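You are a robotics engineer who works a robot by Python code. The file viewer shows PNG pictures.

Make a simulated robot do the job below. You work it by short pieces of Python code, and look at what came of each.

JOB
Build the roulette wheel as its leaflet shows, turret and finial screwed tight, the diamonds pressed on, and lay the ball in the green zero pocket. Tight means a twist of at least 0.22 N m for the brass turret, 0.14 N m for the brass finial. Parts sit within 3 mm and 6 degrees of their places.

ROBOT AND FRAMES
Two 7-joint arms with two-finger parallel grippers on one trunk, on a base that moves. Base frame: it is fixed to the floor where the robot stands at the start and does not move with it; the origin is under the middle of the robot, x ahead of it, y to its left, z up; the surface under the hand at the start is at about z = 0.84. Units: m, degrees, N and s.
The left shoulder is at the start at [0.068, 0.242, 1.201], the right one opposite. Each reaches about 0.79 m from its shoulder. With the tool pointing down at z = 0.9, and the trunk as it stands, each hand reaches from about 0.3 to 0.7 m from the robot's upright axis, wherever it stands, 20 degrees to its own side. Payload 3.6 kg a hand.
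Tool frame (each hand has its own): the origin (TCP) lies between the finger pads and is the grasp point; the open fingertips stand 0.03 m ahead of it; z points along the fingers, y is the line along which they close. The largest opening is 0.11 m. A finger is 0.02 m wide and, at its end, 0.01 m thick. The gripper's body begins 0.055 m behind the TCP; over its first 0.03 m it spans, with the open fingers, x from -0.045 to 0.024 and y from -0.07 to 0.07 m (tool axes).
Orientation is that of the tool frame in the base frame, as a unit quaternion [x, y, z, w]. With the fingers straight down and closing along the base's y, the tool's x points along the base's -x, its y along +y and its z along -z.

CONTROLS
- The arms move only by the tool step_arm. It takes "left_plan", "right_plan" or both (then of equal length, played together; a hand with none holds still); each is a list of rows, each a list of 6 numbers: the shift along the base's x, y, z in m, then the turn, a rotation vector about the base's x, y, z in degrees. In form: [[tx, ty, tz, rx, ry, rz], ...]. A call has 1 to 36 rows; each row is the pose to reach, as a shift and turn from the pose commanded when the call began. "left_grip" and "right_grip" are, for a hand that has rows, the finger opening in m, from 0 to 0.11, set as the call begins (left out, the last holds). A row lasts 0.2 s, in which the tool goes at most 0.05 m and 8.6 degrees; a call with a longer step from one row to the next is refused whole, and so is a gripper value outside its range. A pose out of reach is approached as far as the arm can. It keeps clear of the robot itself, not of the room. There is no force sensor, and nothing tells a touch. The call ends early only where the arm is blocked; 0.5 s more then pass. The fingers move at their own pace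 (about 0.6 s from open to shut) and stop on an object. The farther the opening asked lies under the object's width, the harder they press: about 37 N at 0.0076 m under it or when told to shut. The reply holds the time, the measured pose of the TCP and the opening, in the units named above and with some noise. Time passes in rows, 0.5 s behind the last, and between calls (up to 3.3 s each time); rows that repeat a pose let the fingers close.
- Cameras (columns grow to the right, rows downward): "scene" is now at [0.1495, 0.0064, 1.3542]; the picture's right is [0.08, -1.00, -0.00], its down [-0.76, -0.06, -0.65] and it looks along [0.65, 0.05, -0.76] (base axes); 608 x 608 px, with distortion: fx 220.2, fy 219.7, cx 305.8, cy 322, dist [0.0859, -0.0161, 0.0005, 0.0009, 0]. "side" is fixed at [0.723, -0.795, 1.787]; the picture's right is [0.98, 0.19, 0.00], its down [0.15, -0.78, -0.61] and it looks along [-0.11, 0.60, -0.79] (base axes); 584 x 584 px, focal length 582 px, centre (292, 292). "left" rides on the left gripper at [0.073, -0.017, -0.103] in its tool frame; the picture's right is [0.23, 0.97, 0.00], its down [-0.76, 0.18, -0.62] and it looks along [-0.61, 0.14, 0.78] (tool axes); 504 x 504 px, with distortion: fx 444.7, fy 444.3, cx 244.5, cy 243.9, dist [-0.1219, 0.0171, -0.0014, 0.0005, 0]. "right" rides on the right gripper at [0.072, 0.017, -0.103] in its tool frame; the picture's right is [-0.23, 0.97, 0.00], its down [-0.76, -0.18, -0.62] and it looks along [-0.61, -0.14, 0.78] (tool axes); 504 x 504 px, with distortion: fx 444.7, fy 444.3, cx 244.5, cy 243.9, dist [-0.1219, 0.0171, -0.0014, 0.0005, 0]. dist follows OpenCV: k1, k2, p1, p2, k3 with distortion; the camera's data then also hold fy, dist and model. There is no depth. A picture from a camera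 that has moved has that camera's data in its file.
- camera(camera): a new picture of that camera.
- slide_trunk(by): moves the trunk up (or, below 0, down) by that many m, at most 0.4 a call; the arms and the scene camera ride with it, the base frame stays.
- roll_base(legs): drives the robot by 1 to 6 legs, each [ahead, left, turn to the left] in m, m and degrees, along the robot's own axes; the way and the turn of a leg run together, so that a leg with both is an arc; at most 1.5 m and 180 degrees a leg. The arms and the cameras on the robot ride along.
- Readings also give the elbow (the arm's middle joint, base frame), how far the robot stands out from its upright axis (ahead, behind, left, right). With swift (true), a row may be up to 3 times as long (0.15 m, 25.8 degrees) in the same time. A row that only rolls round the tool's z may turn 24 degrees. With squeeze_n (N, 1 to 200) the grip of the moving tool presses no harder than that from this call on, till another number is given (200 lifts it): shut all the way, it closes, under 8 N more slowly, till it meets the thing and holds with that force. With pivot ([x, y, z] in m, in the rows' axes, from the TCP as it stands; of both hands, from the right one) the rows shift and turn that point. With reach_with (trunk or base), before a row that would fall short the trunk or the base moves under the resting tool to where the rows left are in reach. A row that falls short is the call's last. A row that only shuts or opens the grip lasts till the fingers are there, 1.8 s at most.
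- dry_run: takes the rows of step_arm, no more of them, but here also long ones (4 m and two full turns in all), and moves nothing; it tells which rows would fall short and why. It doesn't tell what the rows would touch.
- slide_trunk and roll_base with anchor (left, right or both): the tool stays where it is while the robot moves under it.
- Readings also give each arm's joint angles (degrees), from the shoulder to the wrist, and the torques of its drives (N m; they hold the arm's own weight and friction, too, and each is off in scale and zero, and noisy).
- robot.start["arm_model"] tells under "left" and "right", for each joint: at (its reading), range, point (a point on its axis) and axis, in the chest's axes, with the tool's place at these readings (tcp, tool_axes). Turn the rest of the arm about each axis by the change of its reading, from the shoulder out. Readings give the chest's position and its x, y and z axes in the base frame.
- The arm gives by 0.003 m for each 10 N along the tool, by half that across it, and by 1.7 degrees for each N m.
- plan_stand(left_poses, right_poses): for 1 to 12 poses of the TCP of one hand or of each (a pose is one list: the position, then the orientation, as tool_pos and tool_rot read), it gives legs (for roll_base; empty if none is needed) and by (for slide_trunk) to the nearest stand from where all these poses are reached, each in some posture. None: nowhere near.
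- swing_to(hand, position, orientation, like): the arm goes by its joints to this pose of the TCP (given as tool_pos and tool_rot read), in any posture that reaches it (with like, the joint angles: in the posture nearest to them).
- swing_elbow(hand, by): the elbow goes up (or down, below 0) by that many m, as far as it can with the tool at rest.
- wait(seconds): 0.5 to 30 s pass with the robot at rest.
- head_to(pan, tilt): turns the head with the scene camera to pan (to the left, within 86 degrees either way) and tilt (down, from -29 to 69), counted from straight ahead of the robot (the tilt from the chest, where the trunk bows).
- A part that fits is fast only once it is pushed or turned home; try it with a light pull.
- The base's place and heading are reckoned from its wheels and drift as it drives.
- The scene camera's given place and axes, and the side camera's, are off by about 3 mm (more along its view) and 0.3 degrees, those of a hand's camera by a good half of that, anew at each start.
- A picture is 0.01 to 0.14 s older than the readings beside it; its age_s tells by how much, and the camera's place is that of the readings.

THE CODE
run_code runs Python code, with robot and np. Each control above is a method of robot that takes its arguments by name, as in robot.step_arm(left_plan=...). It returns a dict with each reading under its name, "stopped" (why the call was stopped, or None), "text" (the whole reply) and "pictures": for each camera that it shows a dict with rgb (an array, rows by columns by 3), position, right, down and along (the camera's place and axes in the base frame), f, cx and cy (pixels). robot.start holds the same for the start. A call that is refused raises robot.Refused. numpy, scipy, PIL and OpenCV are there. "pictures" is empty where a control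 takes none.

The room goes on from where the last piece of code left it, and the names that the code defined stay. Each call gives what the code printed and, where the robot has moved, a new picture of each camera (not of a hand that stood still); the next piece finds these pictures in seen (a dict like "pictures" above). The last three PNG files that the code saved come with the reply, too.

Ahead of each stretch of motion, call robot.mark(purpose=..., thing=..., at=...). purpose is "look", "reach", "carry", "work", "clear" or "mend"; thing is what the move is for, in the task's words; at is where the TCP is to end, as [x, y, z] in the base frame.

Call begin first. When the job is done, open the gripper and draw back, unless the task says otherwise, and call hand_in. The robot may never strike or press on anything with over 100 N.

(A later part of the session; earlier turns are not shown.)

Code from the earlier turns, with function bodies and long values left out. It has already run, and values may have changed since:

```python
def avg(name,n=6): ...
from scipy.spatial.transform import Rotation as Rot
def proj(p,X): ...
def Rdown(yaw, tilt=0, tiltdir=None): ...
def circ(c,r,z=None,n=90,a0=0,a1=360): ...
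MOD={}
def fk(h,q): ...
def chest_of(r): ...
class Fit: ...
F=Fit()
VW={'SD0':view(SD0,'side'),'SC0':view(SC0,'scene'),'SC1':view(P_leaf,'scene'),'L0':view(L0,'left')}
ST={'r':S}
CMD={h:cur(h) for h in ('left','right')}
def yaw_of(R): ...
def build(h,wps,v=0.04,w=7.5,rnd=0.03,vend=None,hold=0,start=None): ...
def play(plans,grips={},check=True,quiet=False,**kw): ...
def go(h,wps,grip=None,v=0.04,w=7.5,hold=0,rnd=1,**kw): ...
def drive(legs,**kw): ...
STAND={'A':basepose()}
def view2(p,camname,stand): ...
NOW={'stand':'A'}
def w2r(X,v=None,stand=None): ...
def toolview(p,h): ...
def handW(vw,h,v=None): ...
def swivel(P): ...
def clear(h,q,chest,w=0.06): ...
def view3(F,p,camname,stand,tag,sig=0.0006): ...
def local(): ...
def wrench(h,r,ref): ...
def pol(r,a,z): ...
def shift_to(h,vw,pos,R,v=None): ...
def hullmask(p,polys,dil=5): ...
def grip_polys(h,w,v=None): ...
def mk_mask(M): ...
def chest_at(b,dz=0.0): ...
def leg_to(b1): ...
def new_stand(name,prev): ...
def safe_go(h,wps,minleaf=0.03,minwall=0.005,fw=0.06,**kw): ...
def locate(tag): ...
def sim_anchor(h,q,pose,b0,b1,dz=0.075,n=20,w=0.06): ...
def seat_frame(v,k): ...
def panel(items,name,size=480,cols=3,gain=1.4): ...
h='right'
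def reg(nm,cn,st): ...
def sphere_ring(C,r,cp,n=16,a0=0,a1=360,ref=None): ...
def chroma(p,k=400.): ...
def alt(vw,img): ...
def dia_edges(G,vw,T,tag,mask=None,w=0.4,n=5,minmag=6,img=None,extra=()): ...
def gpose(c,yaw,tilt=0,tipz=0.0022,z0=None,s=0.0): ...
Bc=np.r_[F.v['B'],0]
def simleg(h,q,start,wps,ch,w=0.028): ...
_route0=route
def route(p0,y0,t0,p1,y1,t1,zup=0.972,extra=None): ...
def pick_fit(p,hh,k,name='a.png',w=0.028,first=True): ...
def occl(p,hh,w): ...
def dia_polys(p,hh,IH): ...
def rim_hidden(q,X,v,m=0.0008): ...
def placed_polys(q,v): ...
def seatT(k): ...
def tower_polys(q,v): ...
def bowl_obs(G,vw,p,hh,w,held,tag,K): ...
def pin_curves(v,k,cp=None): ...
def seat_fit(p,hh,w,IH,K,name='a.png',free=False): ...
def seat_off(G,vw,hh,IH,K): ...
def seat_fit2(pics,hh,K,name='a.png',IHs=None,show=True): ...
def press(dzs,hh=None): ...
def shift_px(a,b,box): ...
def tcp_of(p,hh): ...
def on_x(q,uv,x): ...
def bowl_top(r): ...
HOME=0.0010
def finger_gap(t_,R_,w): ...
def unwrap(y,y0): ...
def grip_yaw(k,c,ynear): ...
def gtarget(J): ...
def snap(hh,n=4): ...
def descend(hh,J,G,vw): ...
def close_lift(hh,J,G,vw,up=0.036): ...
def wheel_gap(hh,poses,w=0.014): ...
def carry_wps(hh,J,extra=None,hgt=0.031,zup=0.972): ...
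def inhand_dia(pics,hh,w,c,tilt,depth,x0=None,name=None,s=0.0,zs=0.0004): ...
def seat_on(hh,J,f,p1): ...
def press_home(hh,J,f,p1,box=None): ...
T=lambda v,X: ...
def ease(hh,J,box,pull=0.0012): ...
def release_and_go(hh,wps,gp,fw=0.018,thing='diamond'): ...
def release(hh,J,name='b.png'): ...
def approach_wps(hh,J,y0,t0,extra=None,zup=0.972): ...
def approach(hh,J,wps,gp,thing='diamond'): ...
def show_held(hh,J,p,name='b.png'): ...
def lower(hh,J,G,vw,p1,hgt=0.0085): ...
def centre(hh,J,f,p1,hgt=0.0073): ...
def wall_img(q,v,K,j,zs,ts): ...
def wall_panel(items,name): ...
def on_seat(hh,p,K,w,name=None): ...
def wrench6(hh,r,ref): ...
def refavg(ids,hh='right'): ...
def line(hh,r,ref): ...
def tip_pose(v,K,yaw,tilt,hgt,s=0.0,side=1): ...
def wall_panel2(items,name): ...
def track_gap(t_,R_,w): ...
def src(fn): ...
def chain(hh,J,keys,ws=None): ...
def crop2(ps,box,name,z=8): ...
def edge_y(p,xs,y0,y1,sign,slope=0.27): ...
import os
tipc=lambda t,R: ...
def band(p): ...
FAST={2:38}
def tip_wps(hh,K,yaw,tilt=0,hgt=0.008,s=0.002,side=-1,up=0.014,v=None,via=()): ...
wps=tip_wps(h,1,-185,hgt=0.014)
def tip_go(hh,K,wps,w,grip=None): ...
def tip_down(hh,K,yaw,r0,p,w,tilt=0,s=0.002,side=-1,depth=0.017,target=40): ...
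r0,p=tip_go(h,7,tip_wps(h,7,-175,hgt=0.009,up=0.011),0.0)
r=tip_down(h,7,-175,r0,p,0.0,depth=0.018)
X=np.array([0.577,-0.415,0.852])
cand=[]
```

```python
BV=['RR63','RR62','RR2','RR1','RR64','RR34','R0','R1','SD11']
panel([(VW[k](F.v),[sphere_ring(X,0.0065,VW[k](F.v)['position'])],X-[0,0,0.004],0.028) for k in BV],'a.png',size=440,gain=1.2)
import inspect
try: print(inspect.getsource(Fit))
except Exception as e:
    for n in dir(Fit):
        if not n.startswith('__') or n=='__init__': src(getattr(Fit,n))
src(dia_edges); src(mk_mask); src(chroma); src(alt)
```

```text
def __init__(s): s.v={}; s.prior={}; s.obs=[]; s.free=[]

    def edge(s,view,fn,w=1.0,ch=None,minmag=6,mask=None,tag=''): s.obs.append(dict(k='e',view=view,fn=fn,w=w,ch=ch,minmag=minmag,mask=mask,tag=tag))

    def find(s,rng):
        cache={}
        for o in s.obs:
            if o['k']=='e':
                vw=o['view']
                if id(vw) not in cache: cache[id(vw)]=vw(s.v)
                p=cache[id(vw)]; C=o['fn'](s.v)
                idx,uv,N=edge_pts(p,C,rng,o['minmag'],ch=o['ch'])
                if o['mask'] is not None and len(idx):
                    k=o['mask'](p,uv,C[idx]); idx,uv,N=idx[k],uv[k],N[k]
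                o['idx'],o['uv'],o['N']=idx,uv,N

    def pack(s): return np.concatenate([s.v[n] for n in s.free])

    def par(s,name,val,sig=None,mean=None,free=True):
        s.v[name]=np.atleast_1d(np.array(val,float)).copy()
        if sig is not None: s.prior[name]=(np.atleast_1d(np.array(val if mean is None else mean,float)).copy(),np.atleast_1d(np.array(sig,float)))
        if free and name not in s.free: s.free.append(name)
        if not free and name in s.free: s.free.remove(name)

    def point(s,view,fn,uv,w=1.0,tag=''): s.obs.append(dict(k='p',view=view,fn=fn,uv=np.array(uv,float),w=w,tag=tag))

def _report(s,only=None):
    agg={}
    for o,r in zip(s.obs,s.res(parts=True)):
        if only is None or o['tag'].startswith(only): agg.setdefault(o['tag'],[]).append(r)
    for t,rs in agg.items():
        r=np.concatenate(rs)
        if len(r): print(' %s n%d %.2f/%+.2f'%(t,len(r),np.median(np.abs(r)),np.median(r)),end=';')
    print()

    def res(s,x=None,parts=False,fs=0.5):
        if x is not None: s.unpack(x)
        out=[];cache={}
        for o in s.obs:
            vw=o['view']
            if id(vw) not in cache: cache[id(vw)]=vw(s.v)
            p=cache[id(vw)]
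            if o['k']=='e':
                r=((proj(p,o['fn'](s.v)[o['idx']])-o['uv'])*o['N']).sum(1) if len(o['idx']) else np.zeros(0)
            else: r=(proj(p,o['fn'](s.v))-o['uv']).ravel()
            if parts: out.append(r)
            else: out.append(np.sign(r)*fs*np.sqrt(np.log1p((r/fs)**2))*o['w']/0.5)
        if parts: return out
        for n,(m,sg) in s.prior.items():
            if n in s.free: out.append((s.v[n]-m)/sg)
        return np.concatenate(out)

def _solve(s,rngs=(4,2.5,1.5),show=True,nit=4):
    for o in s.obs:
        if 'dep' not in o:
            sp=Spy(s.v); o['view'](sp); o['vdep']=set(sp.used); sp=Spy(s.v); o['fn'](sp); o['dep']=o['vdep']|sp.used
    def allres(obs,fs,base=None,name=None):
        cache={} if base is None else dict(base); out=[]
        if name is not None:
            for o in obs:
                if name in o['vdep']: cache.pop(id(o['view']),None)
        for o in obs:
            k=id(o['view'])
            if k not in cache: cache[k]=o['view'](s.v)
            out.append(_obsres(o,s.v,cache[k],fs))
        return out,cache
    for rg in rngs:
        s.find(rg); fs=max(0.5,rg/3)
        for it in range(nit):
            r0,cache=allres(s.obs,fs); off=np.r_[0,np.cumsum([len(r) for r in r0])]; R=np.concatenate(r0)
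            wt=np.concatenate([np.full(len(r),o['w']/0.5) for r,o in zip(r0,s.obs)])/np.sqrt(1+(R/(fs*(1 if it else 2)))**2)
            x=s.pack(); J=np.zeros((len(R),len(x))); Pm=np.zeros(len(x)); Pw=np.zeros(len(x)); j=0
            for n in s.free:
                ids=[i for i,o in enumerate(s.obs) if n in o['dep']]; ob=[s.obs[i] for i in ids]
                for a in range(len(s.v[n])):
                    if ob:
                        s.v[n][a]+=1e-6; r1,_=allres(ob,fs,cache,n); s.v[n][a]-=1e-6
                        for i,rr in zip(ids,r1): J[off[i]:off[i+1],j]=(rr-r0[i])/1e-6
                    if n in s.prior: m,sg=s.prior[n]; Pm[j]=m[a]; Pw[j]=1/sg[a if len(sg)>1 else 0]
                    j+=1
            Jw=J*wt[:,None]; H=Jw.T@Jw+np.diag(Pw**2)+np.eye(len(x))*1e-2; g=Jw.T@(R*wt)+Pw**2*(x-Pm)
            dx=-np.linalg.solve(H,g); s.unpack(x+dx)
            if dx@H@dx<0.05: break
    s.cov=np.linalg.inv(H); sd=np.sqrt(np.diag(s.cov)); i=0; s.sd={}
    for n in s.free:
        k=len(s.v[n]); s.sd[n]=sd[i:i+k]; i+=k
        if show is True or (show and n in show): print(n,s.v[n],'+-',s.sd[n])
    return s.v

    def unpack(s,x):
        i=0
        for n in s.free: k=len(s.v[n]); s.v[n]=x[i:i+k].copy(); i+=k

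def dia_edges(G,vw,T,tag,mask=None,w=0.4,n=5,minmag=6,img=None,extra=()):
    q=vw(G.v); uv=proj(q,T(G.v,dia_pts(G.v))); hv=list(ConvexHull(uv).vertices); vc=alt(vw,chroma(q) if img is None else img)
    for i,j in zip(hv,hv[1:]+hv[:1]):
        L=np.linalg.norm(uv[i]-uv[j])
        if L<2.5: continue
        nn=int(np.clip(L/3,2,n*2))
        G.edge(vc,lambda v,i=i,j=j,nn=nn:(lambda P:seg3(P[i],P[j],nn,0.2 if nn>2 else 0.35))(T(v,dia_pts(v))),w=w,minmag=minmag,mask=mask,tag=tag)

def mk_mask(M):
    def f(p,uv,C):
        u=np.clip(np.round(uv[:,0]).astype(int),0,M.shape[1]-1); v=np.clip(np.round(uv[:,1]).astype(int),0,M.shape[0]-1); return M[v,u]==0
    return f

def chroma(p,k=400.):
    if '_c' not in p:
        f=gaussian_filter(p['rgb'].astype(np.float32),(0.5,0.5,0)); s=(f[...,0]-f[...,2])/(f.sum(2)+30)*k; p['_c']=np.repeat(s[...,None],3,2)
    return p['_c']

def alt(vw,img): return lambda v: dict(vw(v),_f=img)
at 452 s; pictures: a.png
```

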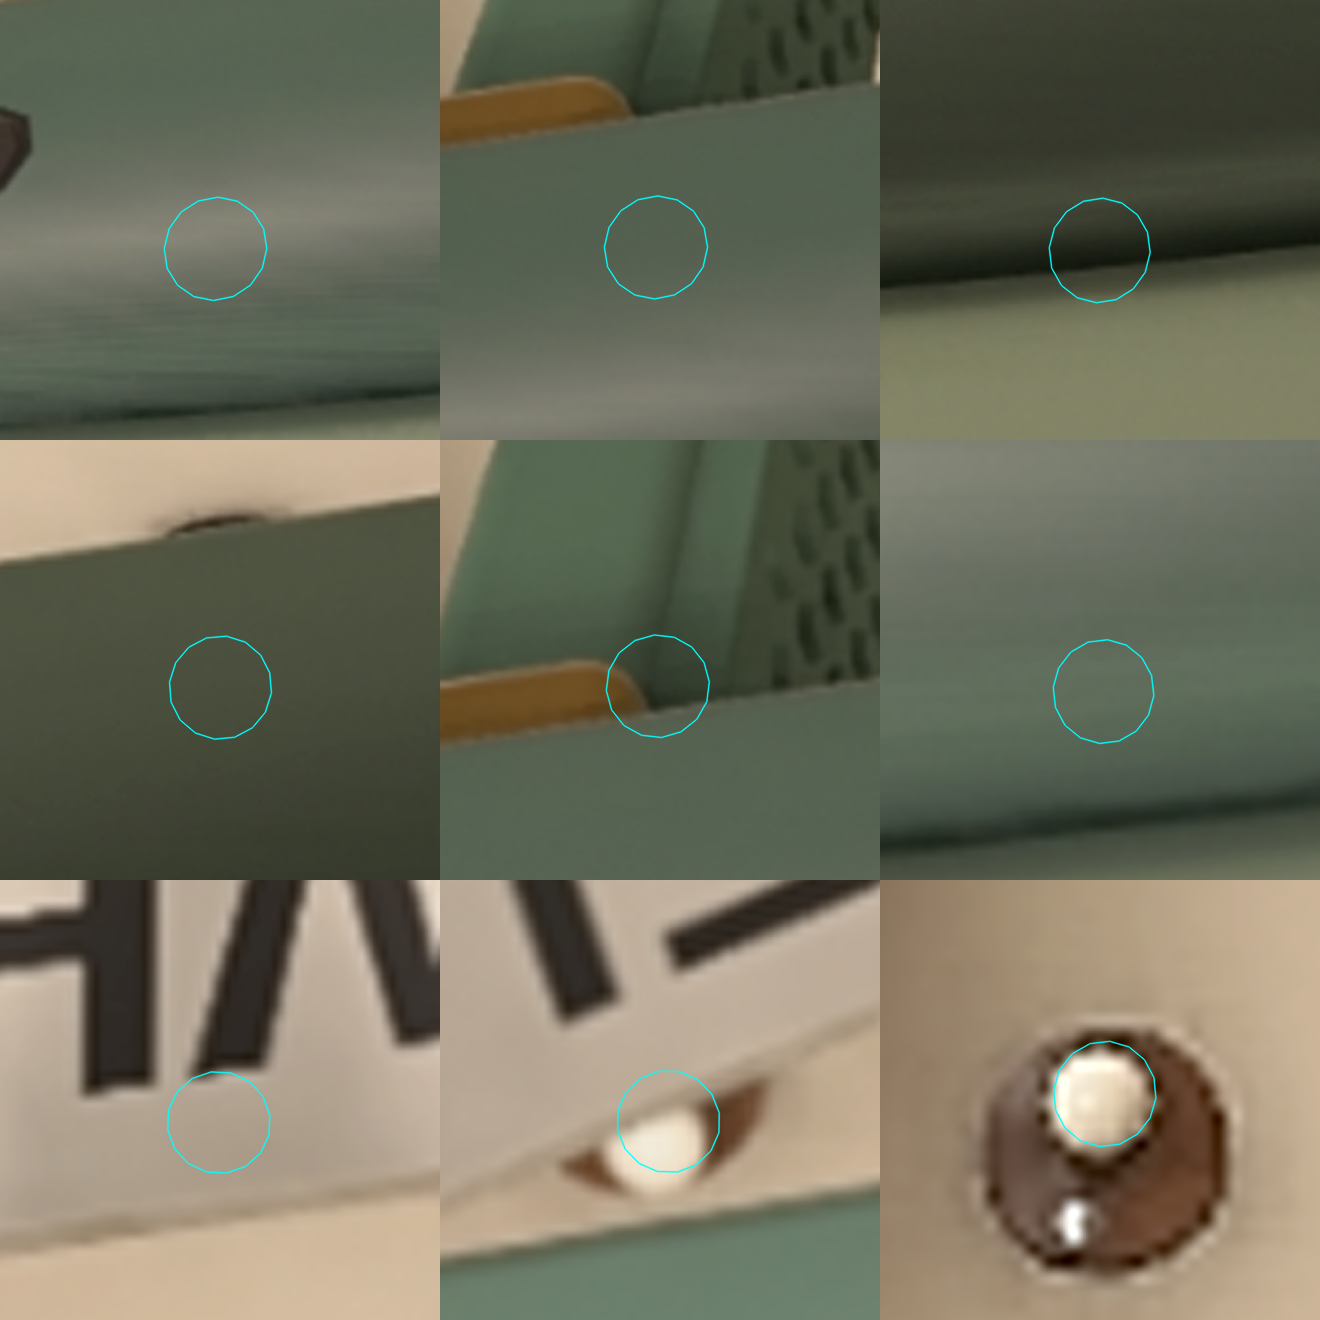

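```python
SD12=avg('side',8); reg('SD12','side',None)
G=local(); G.par('ball',[0.576,-0.416,0.856],[0.01]*3); G.par('br',[0.0066],[0.001]); G.par('sr',[0.0155],[0.003])
vs=VW['SD12']
G.edge(vs,lambda v:sphere_ring(v['ball'],v['br'][0],vs(F.v)['position'],20),tag='ball')
G.edge(vs,lambda v:circ(v['ball'],v['sr'][0],v['tab'][0]+0.001),tag='stand',w=0.5)
G.solve((2,1.5,1.2)); G.report(); BALL=G.v['ball'].copy(); BR=G.v['br'][0]
v=G.v; panel([(q,[sphere_ring(v['ball'],v['br'][0],q['position']),circ(v['ball'],v['sr'][0],v['tab'][0]+0.001)],v['ball']-[0,0,0.004],0.028) for q in (vs(v),VW['R1'](v))],'a.png',size=500,gain=1.2)
for y in (-150,-170,-190):
  for t in (0,10):
    tp,tR=gpose(BALL,y,t,tipz=0.024,z0=BALL[2]); p0_,R0_=CMD[h]
    wps=route(p0_,unwrap(yaw_of(R0_),-175),0,w2r(tp),y,t); wps.append((w2r(tp)-[0,0,0.026],tR))
    print(y,t,simleg(h,np.array(ST['r'][h+'_joint angles']),CMD[h],wps,chest_of(ST['r']),w=0.03))
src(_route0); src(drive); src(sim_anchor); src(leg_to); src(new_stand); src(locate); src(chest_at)
```

```text
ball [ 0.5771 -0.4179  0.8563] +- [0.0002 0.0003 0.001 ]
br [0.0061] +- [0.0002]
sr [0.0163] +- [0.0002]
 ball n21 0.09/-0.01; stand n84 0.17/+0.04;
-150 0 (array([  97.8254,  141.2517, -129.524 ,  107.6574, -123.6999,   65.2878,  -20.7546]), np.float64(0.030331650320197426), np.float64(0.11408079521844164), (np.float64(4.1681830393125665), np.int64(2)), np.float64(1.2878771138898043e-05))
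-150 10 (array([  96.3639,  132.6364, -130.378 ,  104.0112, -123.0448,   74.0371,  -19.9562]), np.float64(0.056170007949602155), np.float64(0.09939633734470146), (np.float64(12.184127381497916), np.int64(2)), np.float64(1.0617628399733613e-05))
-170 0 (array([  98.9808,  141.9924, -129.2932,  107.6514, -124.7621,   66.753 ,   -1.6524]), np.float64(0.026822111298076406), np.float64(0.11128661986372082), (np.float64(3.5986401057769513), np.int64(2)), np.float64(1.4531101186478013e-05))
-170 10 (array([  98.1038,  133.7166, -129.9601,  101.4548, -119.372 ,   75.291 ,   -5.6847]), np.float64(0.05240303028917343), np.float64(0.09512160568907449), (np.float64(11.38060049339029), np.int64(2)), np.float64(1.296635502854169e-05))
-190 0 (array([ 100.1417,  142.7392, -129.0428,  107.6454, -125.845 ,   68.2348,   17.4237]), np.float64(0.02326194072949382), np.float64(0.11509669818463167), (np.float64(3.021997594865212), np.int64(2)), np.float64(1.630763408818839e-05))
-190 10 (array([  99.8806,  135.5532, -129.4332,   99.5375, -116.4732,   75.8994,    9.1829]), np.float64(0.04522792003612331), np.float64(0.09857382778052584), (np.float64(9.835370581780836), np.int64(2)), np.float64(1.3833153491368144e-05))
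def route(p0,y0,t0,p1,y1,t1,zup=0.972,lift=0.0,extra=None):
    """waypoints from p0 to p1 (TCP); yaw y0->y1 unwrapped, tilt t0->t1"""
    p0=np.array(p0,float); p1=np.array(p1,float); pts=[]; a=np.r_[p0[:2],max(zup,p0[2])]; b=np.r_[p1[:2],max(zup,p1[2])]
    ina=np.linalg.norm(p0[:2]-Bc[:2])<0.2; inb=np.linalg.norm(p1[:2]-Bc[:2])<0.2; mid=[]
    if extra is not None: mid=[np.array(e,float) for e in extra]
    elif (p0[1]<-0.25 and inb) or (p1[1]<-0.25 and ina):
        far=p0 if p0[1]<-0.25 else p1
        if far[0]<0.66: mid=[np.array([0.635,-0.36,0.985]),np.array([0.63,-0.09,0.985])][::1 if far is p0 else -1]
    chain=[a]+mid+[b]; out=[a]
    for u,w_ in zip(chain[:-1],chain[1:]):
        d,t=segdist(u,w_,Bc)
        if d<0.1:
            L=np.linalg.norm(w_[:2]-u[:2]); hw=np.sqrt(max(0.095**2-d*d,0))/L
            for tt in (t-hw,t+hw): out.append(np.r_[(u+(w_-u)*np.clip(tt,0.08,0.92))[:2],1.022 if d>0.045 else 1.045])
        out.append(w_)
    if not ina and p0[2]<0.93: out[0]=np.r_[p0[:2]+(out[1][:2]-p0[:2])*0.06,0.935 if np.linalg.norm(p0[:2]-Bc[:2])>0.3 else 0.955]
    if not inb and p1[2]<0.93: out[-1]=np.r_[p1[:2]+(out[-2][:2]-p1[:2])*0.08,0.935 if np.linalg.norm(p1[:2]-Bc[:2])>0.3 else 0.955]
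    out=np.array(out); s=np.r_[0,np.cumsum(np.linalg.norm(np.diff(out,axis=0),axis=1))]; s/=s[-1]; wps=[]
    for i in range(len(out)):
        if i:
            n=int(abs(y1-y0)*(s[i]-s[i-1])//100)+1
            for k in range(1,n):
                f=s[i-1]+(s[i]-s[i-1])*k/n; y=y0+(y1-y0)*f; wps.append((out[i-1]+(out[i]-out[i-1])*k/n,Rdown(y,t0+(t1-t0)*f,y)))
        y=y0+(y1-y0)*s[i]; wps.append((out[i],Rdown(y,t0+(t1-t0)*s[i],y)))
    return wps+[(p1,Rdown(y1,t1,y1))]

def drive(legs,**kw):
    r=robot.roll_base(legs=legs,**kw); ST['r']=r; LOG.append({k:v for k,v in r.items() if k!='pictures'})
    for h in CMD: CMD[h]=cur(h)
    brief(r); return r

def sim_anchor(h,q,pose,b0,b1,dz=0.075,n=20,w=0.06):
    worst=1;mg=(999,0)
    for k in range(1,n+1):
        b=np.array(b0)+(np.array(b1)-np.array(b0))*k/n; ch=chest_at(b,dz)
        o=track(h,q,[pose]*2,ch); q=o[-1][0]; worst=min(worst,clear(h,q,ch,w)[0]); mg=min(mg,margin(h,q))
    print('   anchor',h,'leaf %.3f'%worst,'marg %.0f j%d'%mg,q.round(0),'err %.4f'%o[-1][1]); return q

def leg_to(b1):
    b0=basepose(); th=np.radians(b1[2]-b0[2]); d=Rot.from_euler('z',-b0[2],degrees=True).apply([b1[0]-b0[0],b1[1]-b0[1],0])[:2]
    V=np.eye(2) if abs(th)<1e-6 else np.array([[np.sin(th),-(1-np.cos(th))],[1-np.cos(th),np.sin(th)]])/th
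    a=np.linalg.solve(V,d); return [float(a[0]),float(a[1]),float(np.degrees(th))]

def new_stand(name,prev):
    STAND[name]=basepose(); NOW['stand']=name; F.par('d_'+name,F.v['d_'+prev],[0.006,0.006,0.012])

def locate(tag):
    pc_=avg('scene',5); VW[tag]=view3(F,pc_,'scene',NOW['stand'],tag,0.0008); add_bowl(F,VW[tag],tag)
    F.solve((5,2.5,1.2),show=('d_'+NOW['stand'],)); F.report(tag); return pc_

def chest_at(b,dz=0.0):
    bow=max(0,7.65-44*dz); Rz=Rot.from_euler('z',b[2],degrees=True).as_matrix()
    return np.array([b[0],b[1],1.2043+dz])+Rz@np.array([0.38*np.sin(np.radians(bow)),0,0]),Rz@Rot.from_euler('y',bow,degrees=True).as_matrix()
at 452 s; pictures: a.png
```

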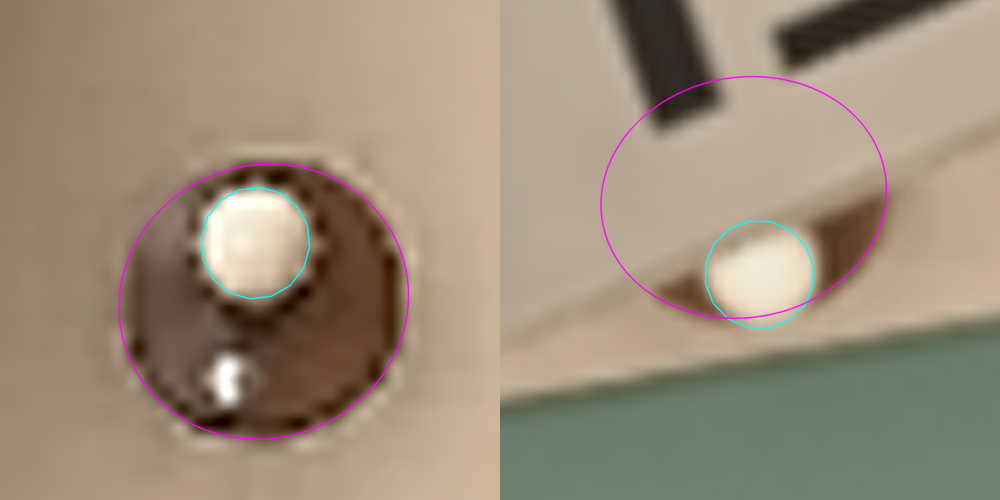

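```python
print(MOD['right']['lo'],MOD['right']['hi'])
bL=np.array([0.11,0.27,-45.]); bR=np.array(STAND['R3']); chL=chest_at(bL,0.075); chR=chest_of(ST['r'])
def rel(b,x,y,z): return np.r_[b[:2]+Rot.from_euler('z',b[2],degrees=True).apply([x,y,0])[:2],z]
def arc(b0,b1,u):
    th=np.radians(b1[2]-b0[2]); d=Rot.from_euler('z',-b0[2],degrees=True).apply([b1[0]-b0[0],b1[1]-b0[1],0])[:2]
    V=lambda t:np.array([[np.sin(t),-(1-np.cos(t))],[1-np.cos(t),np.sin(t)]])/t
    a=np.linalg.solve(V(th),d); u=max(u,1e-6); e=V(th*u)@a*u; return np.r_[b0[:2]+Rot.from_euler('z',b0[2],degrees=True).apply(np.r_[e,0])[:2],b0[2]+np.degrees(th*u)]
ZP=Bc*[1,1,0]+pol(0.0875,-146.3,0.8818)
def ball_pose(C,y,t,xb=0.0,zb=0.0275): R_=Rdown(y,t,y); return np.asarray(C)-R_.apply([xb,0,zb]),R_
q0=np.array(ST['r'][h+'_joint angles'])
for yp,tp_ in ((-150,12),(-120,12)):
    g=ball_pose(w2r(BALL),yp,tp_); p0_,R0_=CMD[h]
    wps=route(p0_,-175,0,g[0]+[0,0,0.03],yp,tp_)+[g]; o=simleg(h,q0,CMD[h],wps,chR,w=0.03); print('pick',yp,o[0].round(0),'leaf %.3f wall %.3f'%o[1:3],o[3]); q1=o[0]
    for (bx,by,bz),yh in (((0.36,-0.30,1.18),-100),((0.40,-0.22,1.18),-100),((0.40,-0.22,1.18),-60),((0.40,-0.22,1.18),0),((0.36,-0.30,1.18),0),((0.36,-0.30,1.18),54)):
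        H=(rel(bR,bx,by,bz),Rdown(yh,0,yh)); w2=[(g[0]+[0,0,0.05],g[1]),(np.array([0.63,-0.34,1.0]),Rdown(yp+(yh-yp)*0.2,8,yp)),(np.array([0.63,-0.16,1.12]),Rdown(yp+(yh-yp)*0.6,4,yp)),H]
        o=simleg(h,q1,g,w2,chR,w=0.013); q2=o[0]
        lf=min(clear(h,q2,chest_at(arc(bR,bL,u),0.075),0.013)[0] for u in np.linspace(0,1,21))
        print('  hold',bx,by,yh,q2.round(0),'leaf %.3f wall %.3f'%o[1:3],'marg %.0f j%d'%o[3],'err %.3f'%o[4],'drive leaf %.3f'%lf,'sw %.0f'%swivel(fk(h,q2)[2]))
        HL=(rel(bL,bx,by,bz),Rdown(yh-99.6,0,yh-99.6))
        for yl,tl in ((-146,-12),(34,12)):
            e=ball_pose(w2r(ZP)+[0,0,0.005],yl,tl); y0=yh-99.6; ym=(y0+yl)/2
            w3=[(np.array([0.24,-0.01,1.10]),Rdown(y0+(yl-y0)*0.5,0,0)),(e[0]+[-0.02,-0.01,0.07],Rdown(y0+(yl-y0)*0.9,tl,yl)),(e[0]+[0,0,0.02],e[1]),e]
            o=simleg(h,q2,HL,w3,chL,w=0.015); print('      lay',yl,o[0].round(0),'leaf %.3f'%o[1],'marg %.0f j%d'%o[3],'err %.3f'%o[4])
```

```text
[ -66.  -23. -147.    2. -164. -164. -172.] [170. 147. 147. 144. 164. 164. 172.]
pick -150 [  96.  131. -131.  103. -123.   76.  -20.] leaf 0.061 wall 0.097 (np.float64(13.713565501798229), np.int64(2))
  hold 0.36 -0.3 -100 [  88.   67.  -63.  124. -134.  140.  -21.] leaf 0.085 wall 0.122 marg 13 j2 err 0.000 drive leaf 0.047 sw -105
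      lay -146 [  58.   18.  -85.  108. -156.   98.  -22.] leaf 0.072 marg 7 j4 err 0.000
      lay 34 [  88.   12. -118.  108. -129.   63. -172.] leaf 0.076 marg 0 j7 err 0.000
  hold 0.4 -0.22 -100 [  92.   50.  -68.  116. -135.  139.  -11.] leaf 0.084 wall 0.123 marg 13 j2 err 0.000 drive leaf 0.047 sw -103
      lay -146 [  59.   18.  -87.  108. -155.   97.  -20.] leaf 0.072 marg 8 j4 err 0.000
      lay 34 [  88.   12. -118.  108. -129.   63. -172.] leaf 0.076 marg 0 j7 err 0.000
  hold 0.4 -0.22 -60 [  90.   50.  -66.  116. -138.  141.  -53.] leaf 0.084 wall 0.130 marg 13 j2 err 0.000 drive leaf 0.047 sw -104
      lay -146 [  51.   17.  -78.  108. -164.  105.  -29.] leaf 0.072 marg 0 j5 err 0.000
      lay 34 [  88.   12. -118.  108. -129.   63. -172.] leaf 0.077 marg 0 j7 err 0.000
  hold 0.4 -0.22 0 [  88.   49.  -63.  116. -142.  145. -115.] leaf 0.084 wall 0.142 marg 13 j2 err 0.000 drive leaf 0.048 sw -106
      lay -146 [  51.   17.  -78.  108. -164.  105.  -29.] leaf 0.072 marg 0 j5 err 0.000
      lay 34 [  88.   12. -118.  108. -129.   63. -172.] leaf 0.080 marg 0 j7 err 0.000
  hold 0.36 -0.3 0 [  81.   65.  -54.  124. -141.  147. -126.] leaf 0.085 wall 0.142 marg 13 j2 err 0.000 drive leaf 0.047 sw -109
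      lay -146 [  51.   17.  -78.  108. -164.  105.  -29.] leaf 0.072 marg 0 j5 err 0.000
      lay 34 [  88.   12. -118.  108. -129.   63. -172.] leaf 0.080 marg 0 j7 err 0.000
  hold 0.36 -0.3 54 [  92.   68.  -68.  124. -131.  136. -172.] leaf 0.084 wall 0.146 marg 0 j7 err 0.003 drive leaf 0.047 sw -103
      lay -146 [  51.   17.  -78.  108. -164.  105.  -29.] leaf 0.072 marg 0 j5 err 0.000
      lay 34 [  88.   12. -118.  108. -129.   63. -172.] leaf 0.078 marg 0 j7 err 0.000
pick -120 [  94.  131. -131.  108. -130.   73.  -40.] leaf 0.059 wall 0.113 (np.float64(13.373919009058568), np.int64(2))
  hold 0.36 -0.3 -100 [  89.   67.  -64.  124. -133.  139.  -21.] leaf 0.084 wall 0.159 marg 13 j2 err 0.000 drive leaf 0.047 sw -104
      lay -146 [  58.   18.  -86.  108. -156.   97.  -21.] leaf 0.072 marg 7 j4 err 0.000
      lay 34 [  88.   12. -118.  108. -129.   63. -172.] leaf 0.076 marg 0 j7 err 0.000
  hold 0.4 -0.22 -100 [  92.   50.  -68.  116. -136.  139.  -11.] leaf 0.084 wall 0.159 marg 13 j2 err 0.000 drive leaf 0.047 sw -103
      lay -146 [  59.   18.  -86.  108. -156.   97.  -21.] leaf 0.072 marg 8 j4 err 0.000
      lay 34 [  88.   12. -118.  108. -129.   63. -172.] leaf 0.076 marg 0 j7 err 0.000
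  hold 0.4 -0.22 -60 [  89.   49.  -65.  116. -139.  142.  -54.] leaf 0.084 wall 0.170 marg 13 j2 err 0.000 drive leaf 0.047 sw -105
      lay -146 [  51.   17.  -78.  108. -164.  105.  -29.] leaf 0.072 marg 0 j5 err 0.000
      lay 34 [  88.   12. -118.  108. -129.   63. -172.] leaf 0.077 marg 0 j7 err 0.000
  hold 0.4 -0.22 0 [  87.   49.  -62.  116. -143.  147. -117.] leaf 0.084 wall 0.177 marg 13 j2 err 0.000 drive leaf 0.048 sw -107
      lay -146 [  51.   17.  -78.  108. -164.  105.  -29.] leaf 0.072 marg 0 j5 err 0.000
      lay 34 [  88.   12. -118.  108. -129.   63. -172.] leaf 0.080 marg 0 j7 err 0.000
  hold 0.36 -0.3 0 [  80.   65.  -53.  124. -142.  148. -127.] leaf 0.084 wall 0.177 marg 13 j2 err 0.000 drive leaf 0.047 sw -109
      lay -146 [  51.   17.  -78.  108. -164.  105.  -29.] leaf 0.072 marg 0 j5 err 0.000
      lay 34 [  88.   12. -118.  108. -129.   63. -172.] leaf 0.080 marg 0 j7 err 0.000
  hold 0.36 -0.3 54 [  92.   68.  -67.  124. -131.  137. -172.] leaf 0.083 wall 0.177 marg 0 j7 err 0.003 drive leaf 0.047 sw -103
      lay -146 [  51.   17.  -78.  108. -164.  105.  -29.] leaf 0.072 marg 0 j5 err 0.000
      lay 34 [  88.   12. -118.  108. -129.   63. -172.] leaf 0.078 marg 0 j7 err 0.000
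at 452 s; pictures: none, as the robot has not moved
```

```python
YB,TB=-135,12
g=ball_pose(w2r(BALL),YB,TB); p0_,R0_=CMD[h]; hov=g[0]-0.032*g[1].apply([0,0,1])
wps=route(p0_,-175,0,hov,YB,TB); wps=[(p0_+[0,0,0.024],R0_,0.011)]+wps; wps[1]=(wps[1][0]+[0.008,-0.012,0.003],wps[1][1],0.022); wps[-1]=(hov,g[1],0.022)
for w_ in wps: print(w_[0].round(3),round(yaw_of(w_[1])))
print(wheel_gap(h,build(h,wps)[3:],0.0))
robot.mark(purpose='reach',thing='ball',at=[float(x) for x in g[0]])
r=safe_go(h,wps,fw=0.004,v=0.04,hold=1)
p=snap(h,6); BP=[p]
def ball_fit(p,hh,w,name='a.png',extra=()):
    G=local(); vw=view2(p,hh,NOW['stand']); q=vw(G.v); M=mk_mask(hullmask(p,grip_polys(hh,w),2))
    G.par('ball',BALL,[0.004,0.004,0.0012]); G.par('br',[BR],[0.0003]); G.par('sr',[0.0163],[0.0005])
    G.edge(vw,lambda v:sphere_ring(v['ball'],v['br'][0],q['position'],28),tag='ball',mask=M)
    G.edge(vw,lambda v:circ(v['ball'],v['sr'][0],v['tab'][0]+0.001),tag='stand',w=0.15,mask=M)
    G.solve((9,5,2.5,1.5),show=('ball','br','sr')); G.report(); v=G.v
    panel([(q,[sphere_ring(v['ball'],v['br'][0],q['position'],28),circ(v['ball'],v['sr'][0],v['tab'][0]+0.001)],v['ball']-[0,0,0.004],0.028),(q,[],v['ball']-[0,0,0.004],0.028)],name,size=600,gain=1.5); return G,vw
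G,vw=ball_fit(p,h,0.0)
```

```text
[0.565 0.025 0.939] -175
[0.573 0.013 0.975] -175
[ 0.645 -0.09   0.985] -164
[ 0.64  -0.36   0.985] -142
[ 0.593 -0.405  0.935] -135
[ 0.589 -0.408  0.914] -135
gap to turret 0.057, to rim 0.011
model: leaf 0.079 wall 0.105 low 0.126 margin 15 j2 [  90.  131. -124.  109. -125.   78.  -31.]
right pos [ 0.5885 -0.4079  0.9148] yaw -134.9 z-axis [-0.151 -0.145 -0.978] w 0.0 err mm [-0.5  0.5  0.3] 
   q [89.8, 132.3, -123.3, 109.6, -124.8, 78.2, -31.7] tau [-5.13, 2.18, 6.1, 0.61, -0.11, 0.02, 0.04] elbow [0.4106, -0.4879, 1.2725]
t 456.7 base [0.0958, -0.0886, 54.5] chest [0.1118, -0.0652, 1.274] stopped: None
ball [ 0.5781 -0.4175  0.8561] +- [0.0003 0.0002 0.0006]
br [0.0063] +- [0.0001]
sr [0.0163] +- [0.0003]
 ball n16 0.11/+0.03; stand n61 0.27/+0.03;
at 457 s; pictures: scene, right, side, a.png
```

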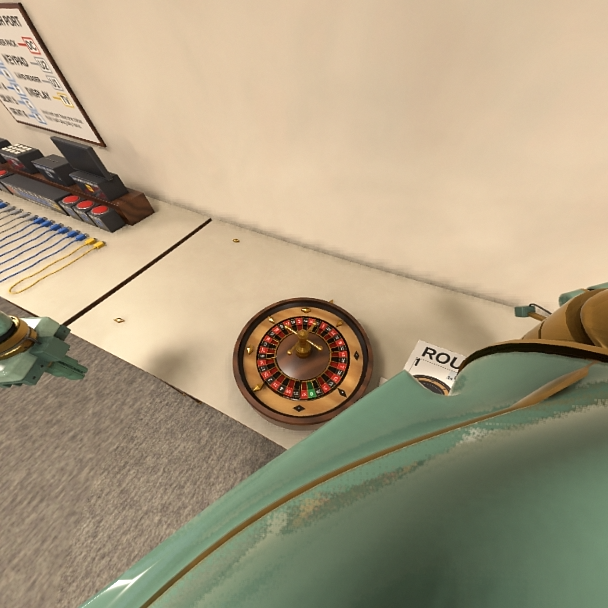

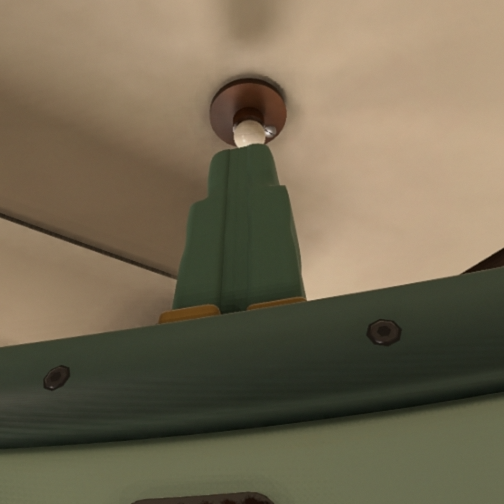

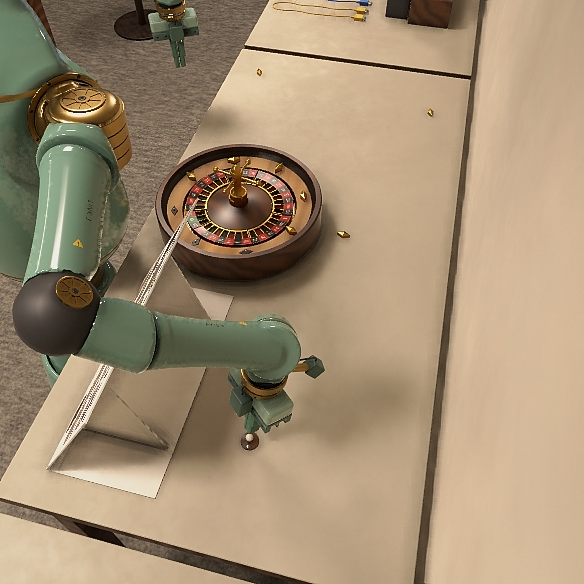

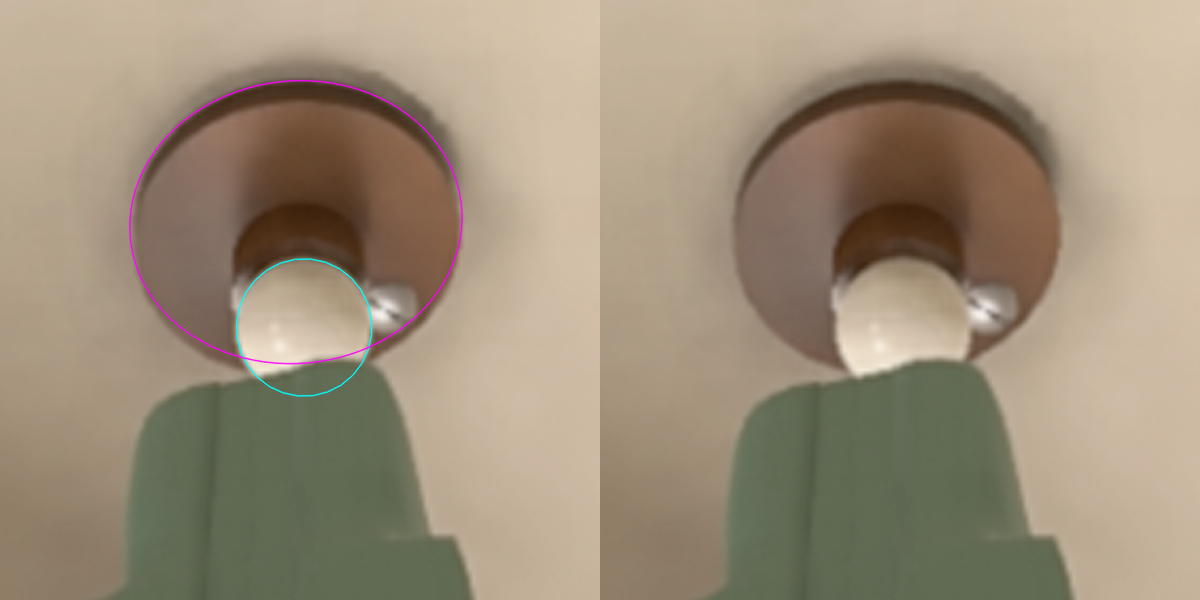

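```python
def near_arc(c,r,z,cp,half=70,n=16,back=False):
    a0=np.arctan2(cp[1]-c[1],cp[0]-c[0])+np.pi*back; a=a0+np.radians(np.linspace(-half,half,n)); return np.c_[c[0]+r*np.cos(a),c[1]+r*np.sin(a),np.full(n,z)]
STD=np.array([0.0161,0.003,0.0062,0.0115])
def ball_fit(pics,hh,name='a.png',rng=(3,2,1.5),side=True):
    G=local(); G.par('ball',BALL,[0.003,0.003,0.002]); G.par('br',[BR],[0.0003]); G.par('st',STD,[0.0005,0.001,0.0005,0.002]); cs=[]
    for i,(p,w) in enumerate(pics):
        vw=view3(G,p,hh,NOW['stand'],'b%d'%i,0.001); q=vw(G.v); cp=q['position']; M=mk_mask(hullmask(p,grip_polys(hh,w),2)); G.prior['n_b%d'%i]=(np.zeros(6),np.array([0.0008,0.0008,0.0006]+[0.001]*3))
        fs=[lambda v,cp=cp:sphere_ring(v['ball'],v['br'][0],cp,28),lambda v,cp=cp:near_arc(v['ball'],v['st'][0],v['tab'][0],cp,60),lambda v,cp=cp:near_arc(v['ball'],v['st'][0],v['tab'][0]+v['st'][1],cp,150,40),
            lambda v,cp=cp:near_arc(v['ball'],v['st'][2],v['tab'][0]+v['st'][1],cp,80),lambda v,cp=cp:near_arc(v['ball'],v['st'][2],v['tab'][0]+v['st'][3],cp,45,8)]
        for fn,tg_,w_,mm in zip(fs,('ball','foot','disc','tee','teetop'),(1,0.3,0.4,0.3,0.2),(6,6,5,3,2)): G.edge(vw,fn,tag=tg_+str(i),w=w_,mask=M,minmag=mm)
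    if side: vs=view3(G,SD12,'side',None,'bs',0.0003); G.edge(vs,lambda v:sphere_ring(v['ball'],v['br'][0],SD12['position'],12),tag='side',w=0.5)
    G.solve(rng,show=('ball','br','st')); G.report(); v=G.v; q=vw(v)
    panel([(q,[fn(v) for fn in fs],v['ball']-[0,0,0.004],0.024),(q,[],v['ball']-[0,0,0.004],0.024)],name,size=640,gain=1.6); return G,vw
BALL=np.array([0.5784,-0.4173,0.8558]); BR=0.0063
G,vw=ball_fit([(BP[0],0.0)],h); t_,R_=handW(vw,h,G.v); print('ball in tool',R_.inv().apply(G.v['ball']-t_)*1e3,G.v['n_b0']*1e3,'tee top under ball centre',G.v['ball'][2]-G.v['tab'][0]-G.v['st'][3])
```

```text
ball [ 0.5775 -0.4177  0.856 ] +- [0.0008 0.0008 0.0004]
br [0.0063] +- [0.0001]
st [0.016  0.0036 0.0061 0.011 ] +- [0.0001 0.0004 0.0003 0.0009]
 ball0 n16 0.08/+0.01; foot0 n16 0.14/+0.14; disc0 n35 0.10/-0.07; tee0 n6 0.56/-0.41; teetop0 n6 0.23/+0.20; side n13 0.12/-0.11;
ball in tool [-0.5454  1.348  59.7676] [-0.0475 -0.0074  0.0028 -0.1074  0.3406  0.0697] tee top under ball centre 0.005611901219383573
at 457 s; pictures: a.png
```

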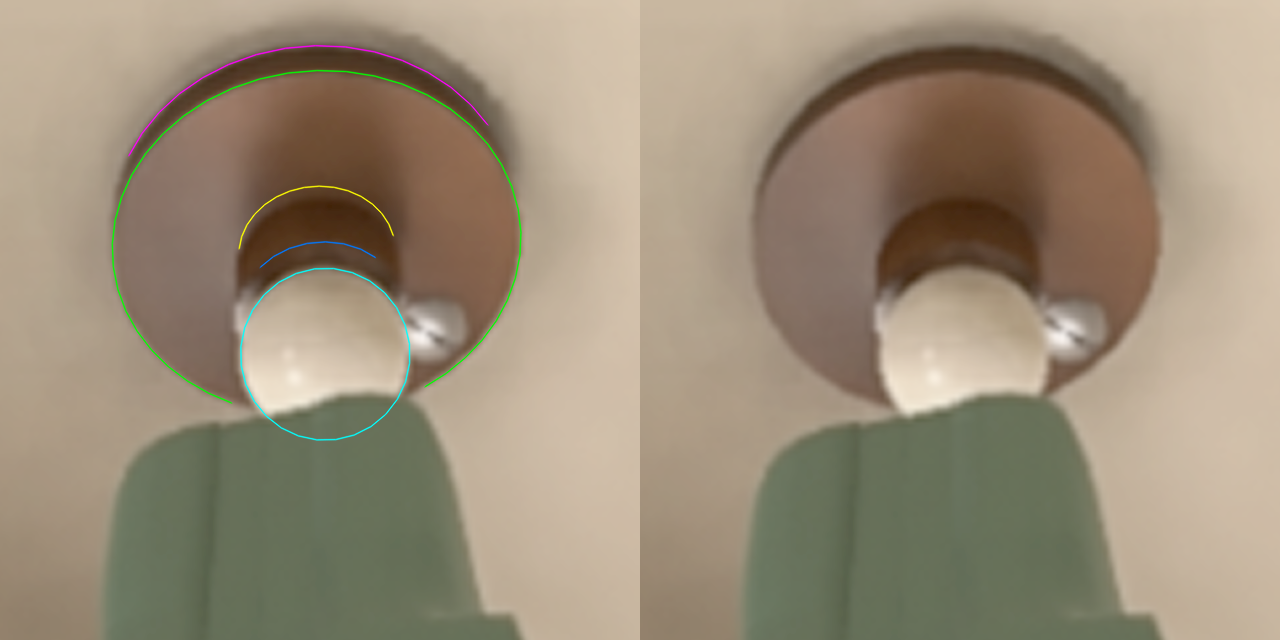

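```python
BALL=G.v['ball'].copy(); STD=G.v['st'].copy()
tg=shift_to(h,vw,*ball_pose(BALL,YB,TB,0.0,0.0277),G.v); ax=tg[1].apply([0,0,1]); print((tg[0]-CMD[h][0])*1e3)
r=go(h,[(tg[0]-0.018*ax,tg[1],0.007),(tg[0]-0.005*ax,tg[1],0.008),(tg[0],tg[1],0.004)],grip=0.026,hold=1); REF=r
p=snap(h,8); BP.append(p); print(p['zs'])
G,vw=ball_fit([(BP[0],0.0),(p,0.026)],h,rng=(5,3,2,1.5)); t_,R_=handW(vw,h,G.v); print('ball in tool',R_.inv().apply(G.v['ball']-t_)*1e3,G.v['n_b0']*1e3,G.v['n_b1']*1e3,G.sd['n_b1']*1e3)
```

```text
[ -4.3678  -5.8872 -31.2479]
right pos [ 0.5844 -0.4137  0.8835] yaw -134.9 z-axis [-0.148 -0.152 -0.977] w 0.0261 err mm [-0.2  0.6  0.3] 
   q [92.6, 131.4, -128.7, 107.2, -125.9, 74.5, -30.0] tau [-5.12, 1.74, 5.97, 0.64, -0.05, -0.08, -0.06] elbow [0.414, -0.4876, 1.2583]
t 458.4 base [0.0958, -0.0886, 54.6] chest [0.1125, -0.0622, 1.2684] stopped: None
(np.float64(0.8842), 0.8835, np.float64(0.8832))
ball [ 0.5776 -0.4175  0.856 ] +- [0.0006 0.0006 0.0003]
br [0.0063] +- [0.]
st [0.0159 0.0037 0.0057 0.0137] +- [0.0001 0.0003 0.0002 0.0005]
 ball0 n16 0.08/+0.04; foot0 n16 0.11/+0.08; disc0 n34 0.09/-0.01; tee0 n15 0.76/-0.59; teetop0 n8 0.29/-0.29; ball1 n26 0.13/-0.03; foot1 n15 0.08/+0.08; disc1 n25 0.07/-0.05; tee1 n9 0.48/+0.11; teetop1 n8 0.19/-0.19; side n13 0.14/-0.10;
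ball in tool [-0.8535  0.0624 28.9318] [-0.0339 -0.0172  0.0023 -0.2139  0.2212  0.1855] [-0.0537  0.0193  0.004   0.145   0.4501 -0.0589] [0.7944 0.7955 0.5995 0.6067 0.5491 0.7992]
at 458 s; pictures: scene, right, side, a.png
```

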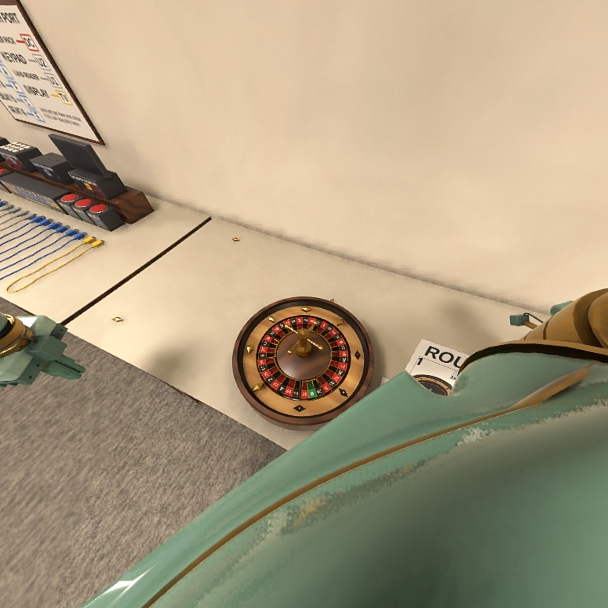

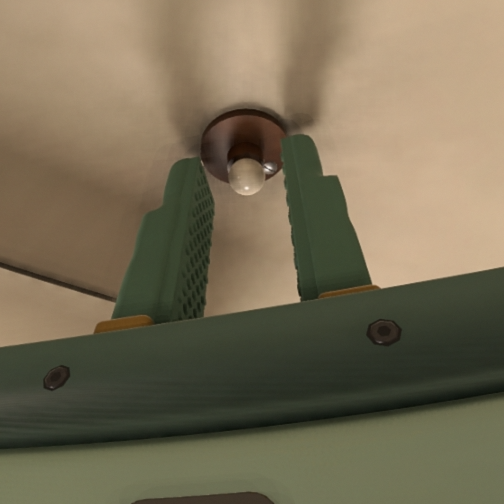

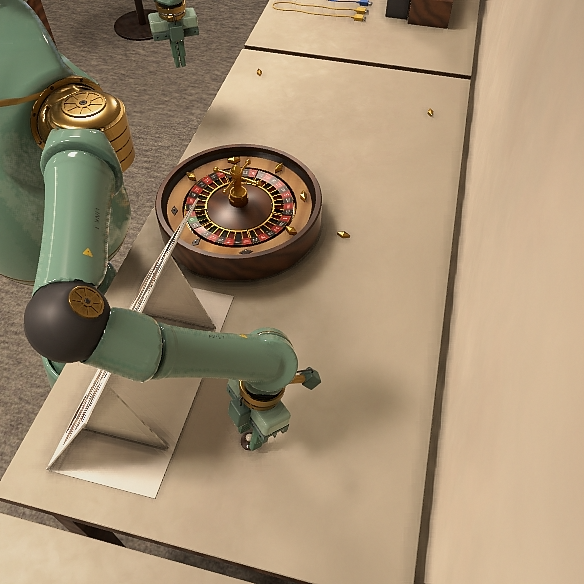

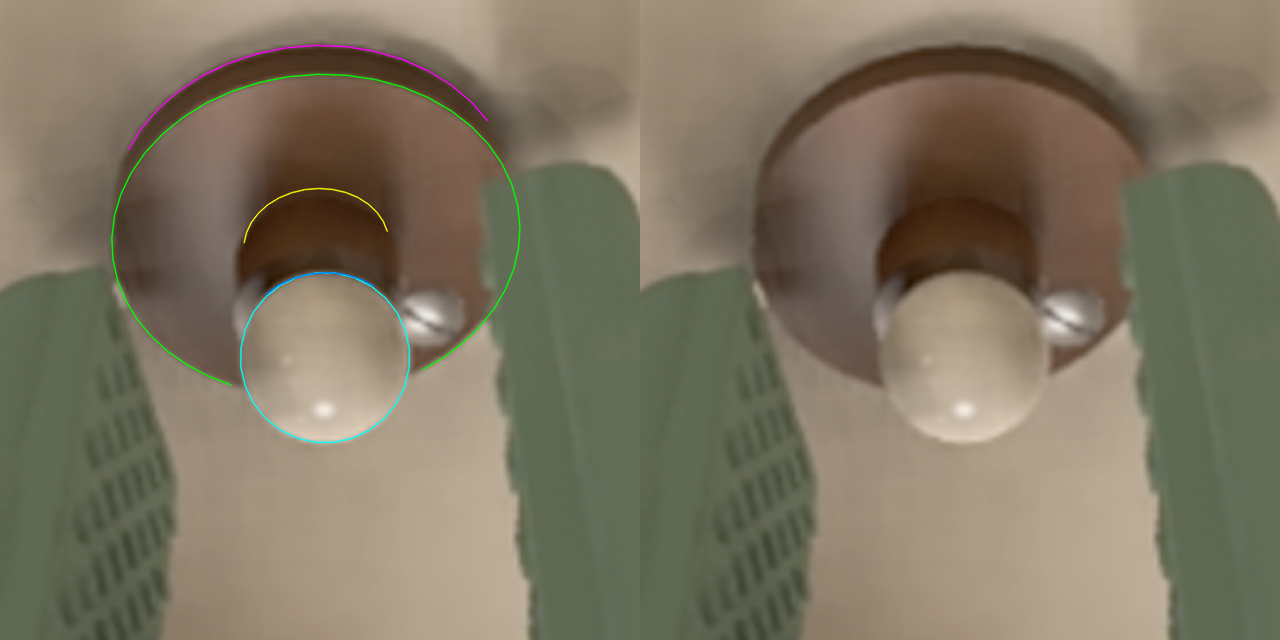

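```python
print(BP[0]['zs'],BP[1]['zs'],t_)
p0_,R0_=CMD[h]; d=R0_.apply([-0.0008,0.0,0.0014])
r=play({h:[(p0_+d,R0_)]},quiet=True)
r=play({h:[CMD[h]]},{h:0.0},quiet=True,squeeze_n=16); print('w',r[h+'_gripper_width'],'F',wrench(h,r,REF))
p=avg(h,6); BP.append(p)
def ball_in_hand(p,hh,w,name='a.png',z0=0.0274):
    G=local(); vw=toolview(p,hh); q=vw(G.v); G.par('bh',[0,0,z0],[0.002,0.0003,0.0007]); M=mk_mask(hullmask(p,grip_polys(hh,w),1))
    G.edge(vw,lambda v:sphere_ring(v['bh'],BR,q['position'],36),tag='ball',mask=M,minmag=4); G.solve((4,2,1.2),show=False); G.report(); print('ball in hand mm',(G.v['bh']*1e3).round(2),(G.sd['bh']*1e3).round(2))
    if name: panel([(q,[sphere_ring(G.v['bh'],BR,q['position'],36)],G.v['bh'],0.02),(q,[],G.v['bh'],0.02)],name,size=560,gain=1.6)
    return G.v['bh'].copy()
BH=ball_in_hand(p,h,r[h+'_gripper_width'])
```

```text
(np.float64(0.913), 0.9148, np.float64(0.9145)) (np.float64(0.8842), 0.8835, np.float64(0.8832)) [ 0.5825 -0.4125  0.884 ]
w 0.0115 F [-0.4  0.3  1.2]
 ball n10 0.30/+0.08;
ball in hand mm [-0.04 -0.23 27.11] [0.34 0.21 0.6 ]
at 460 s; pictures: scene, right, side, a.png
```

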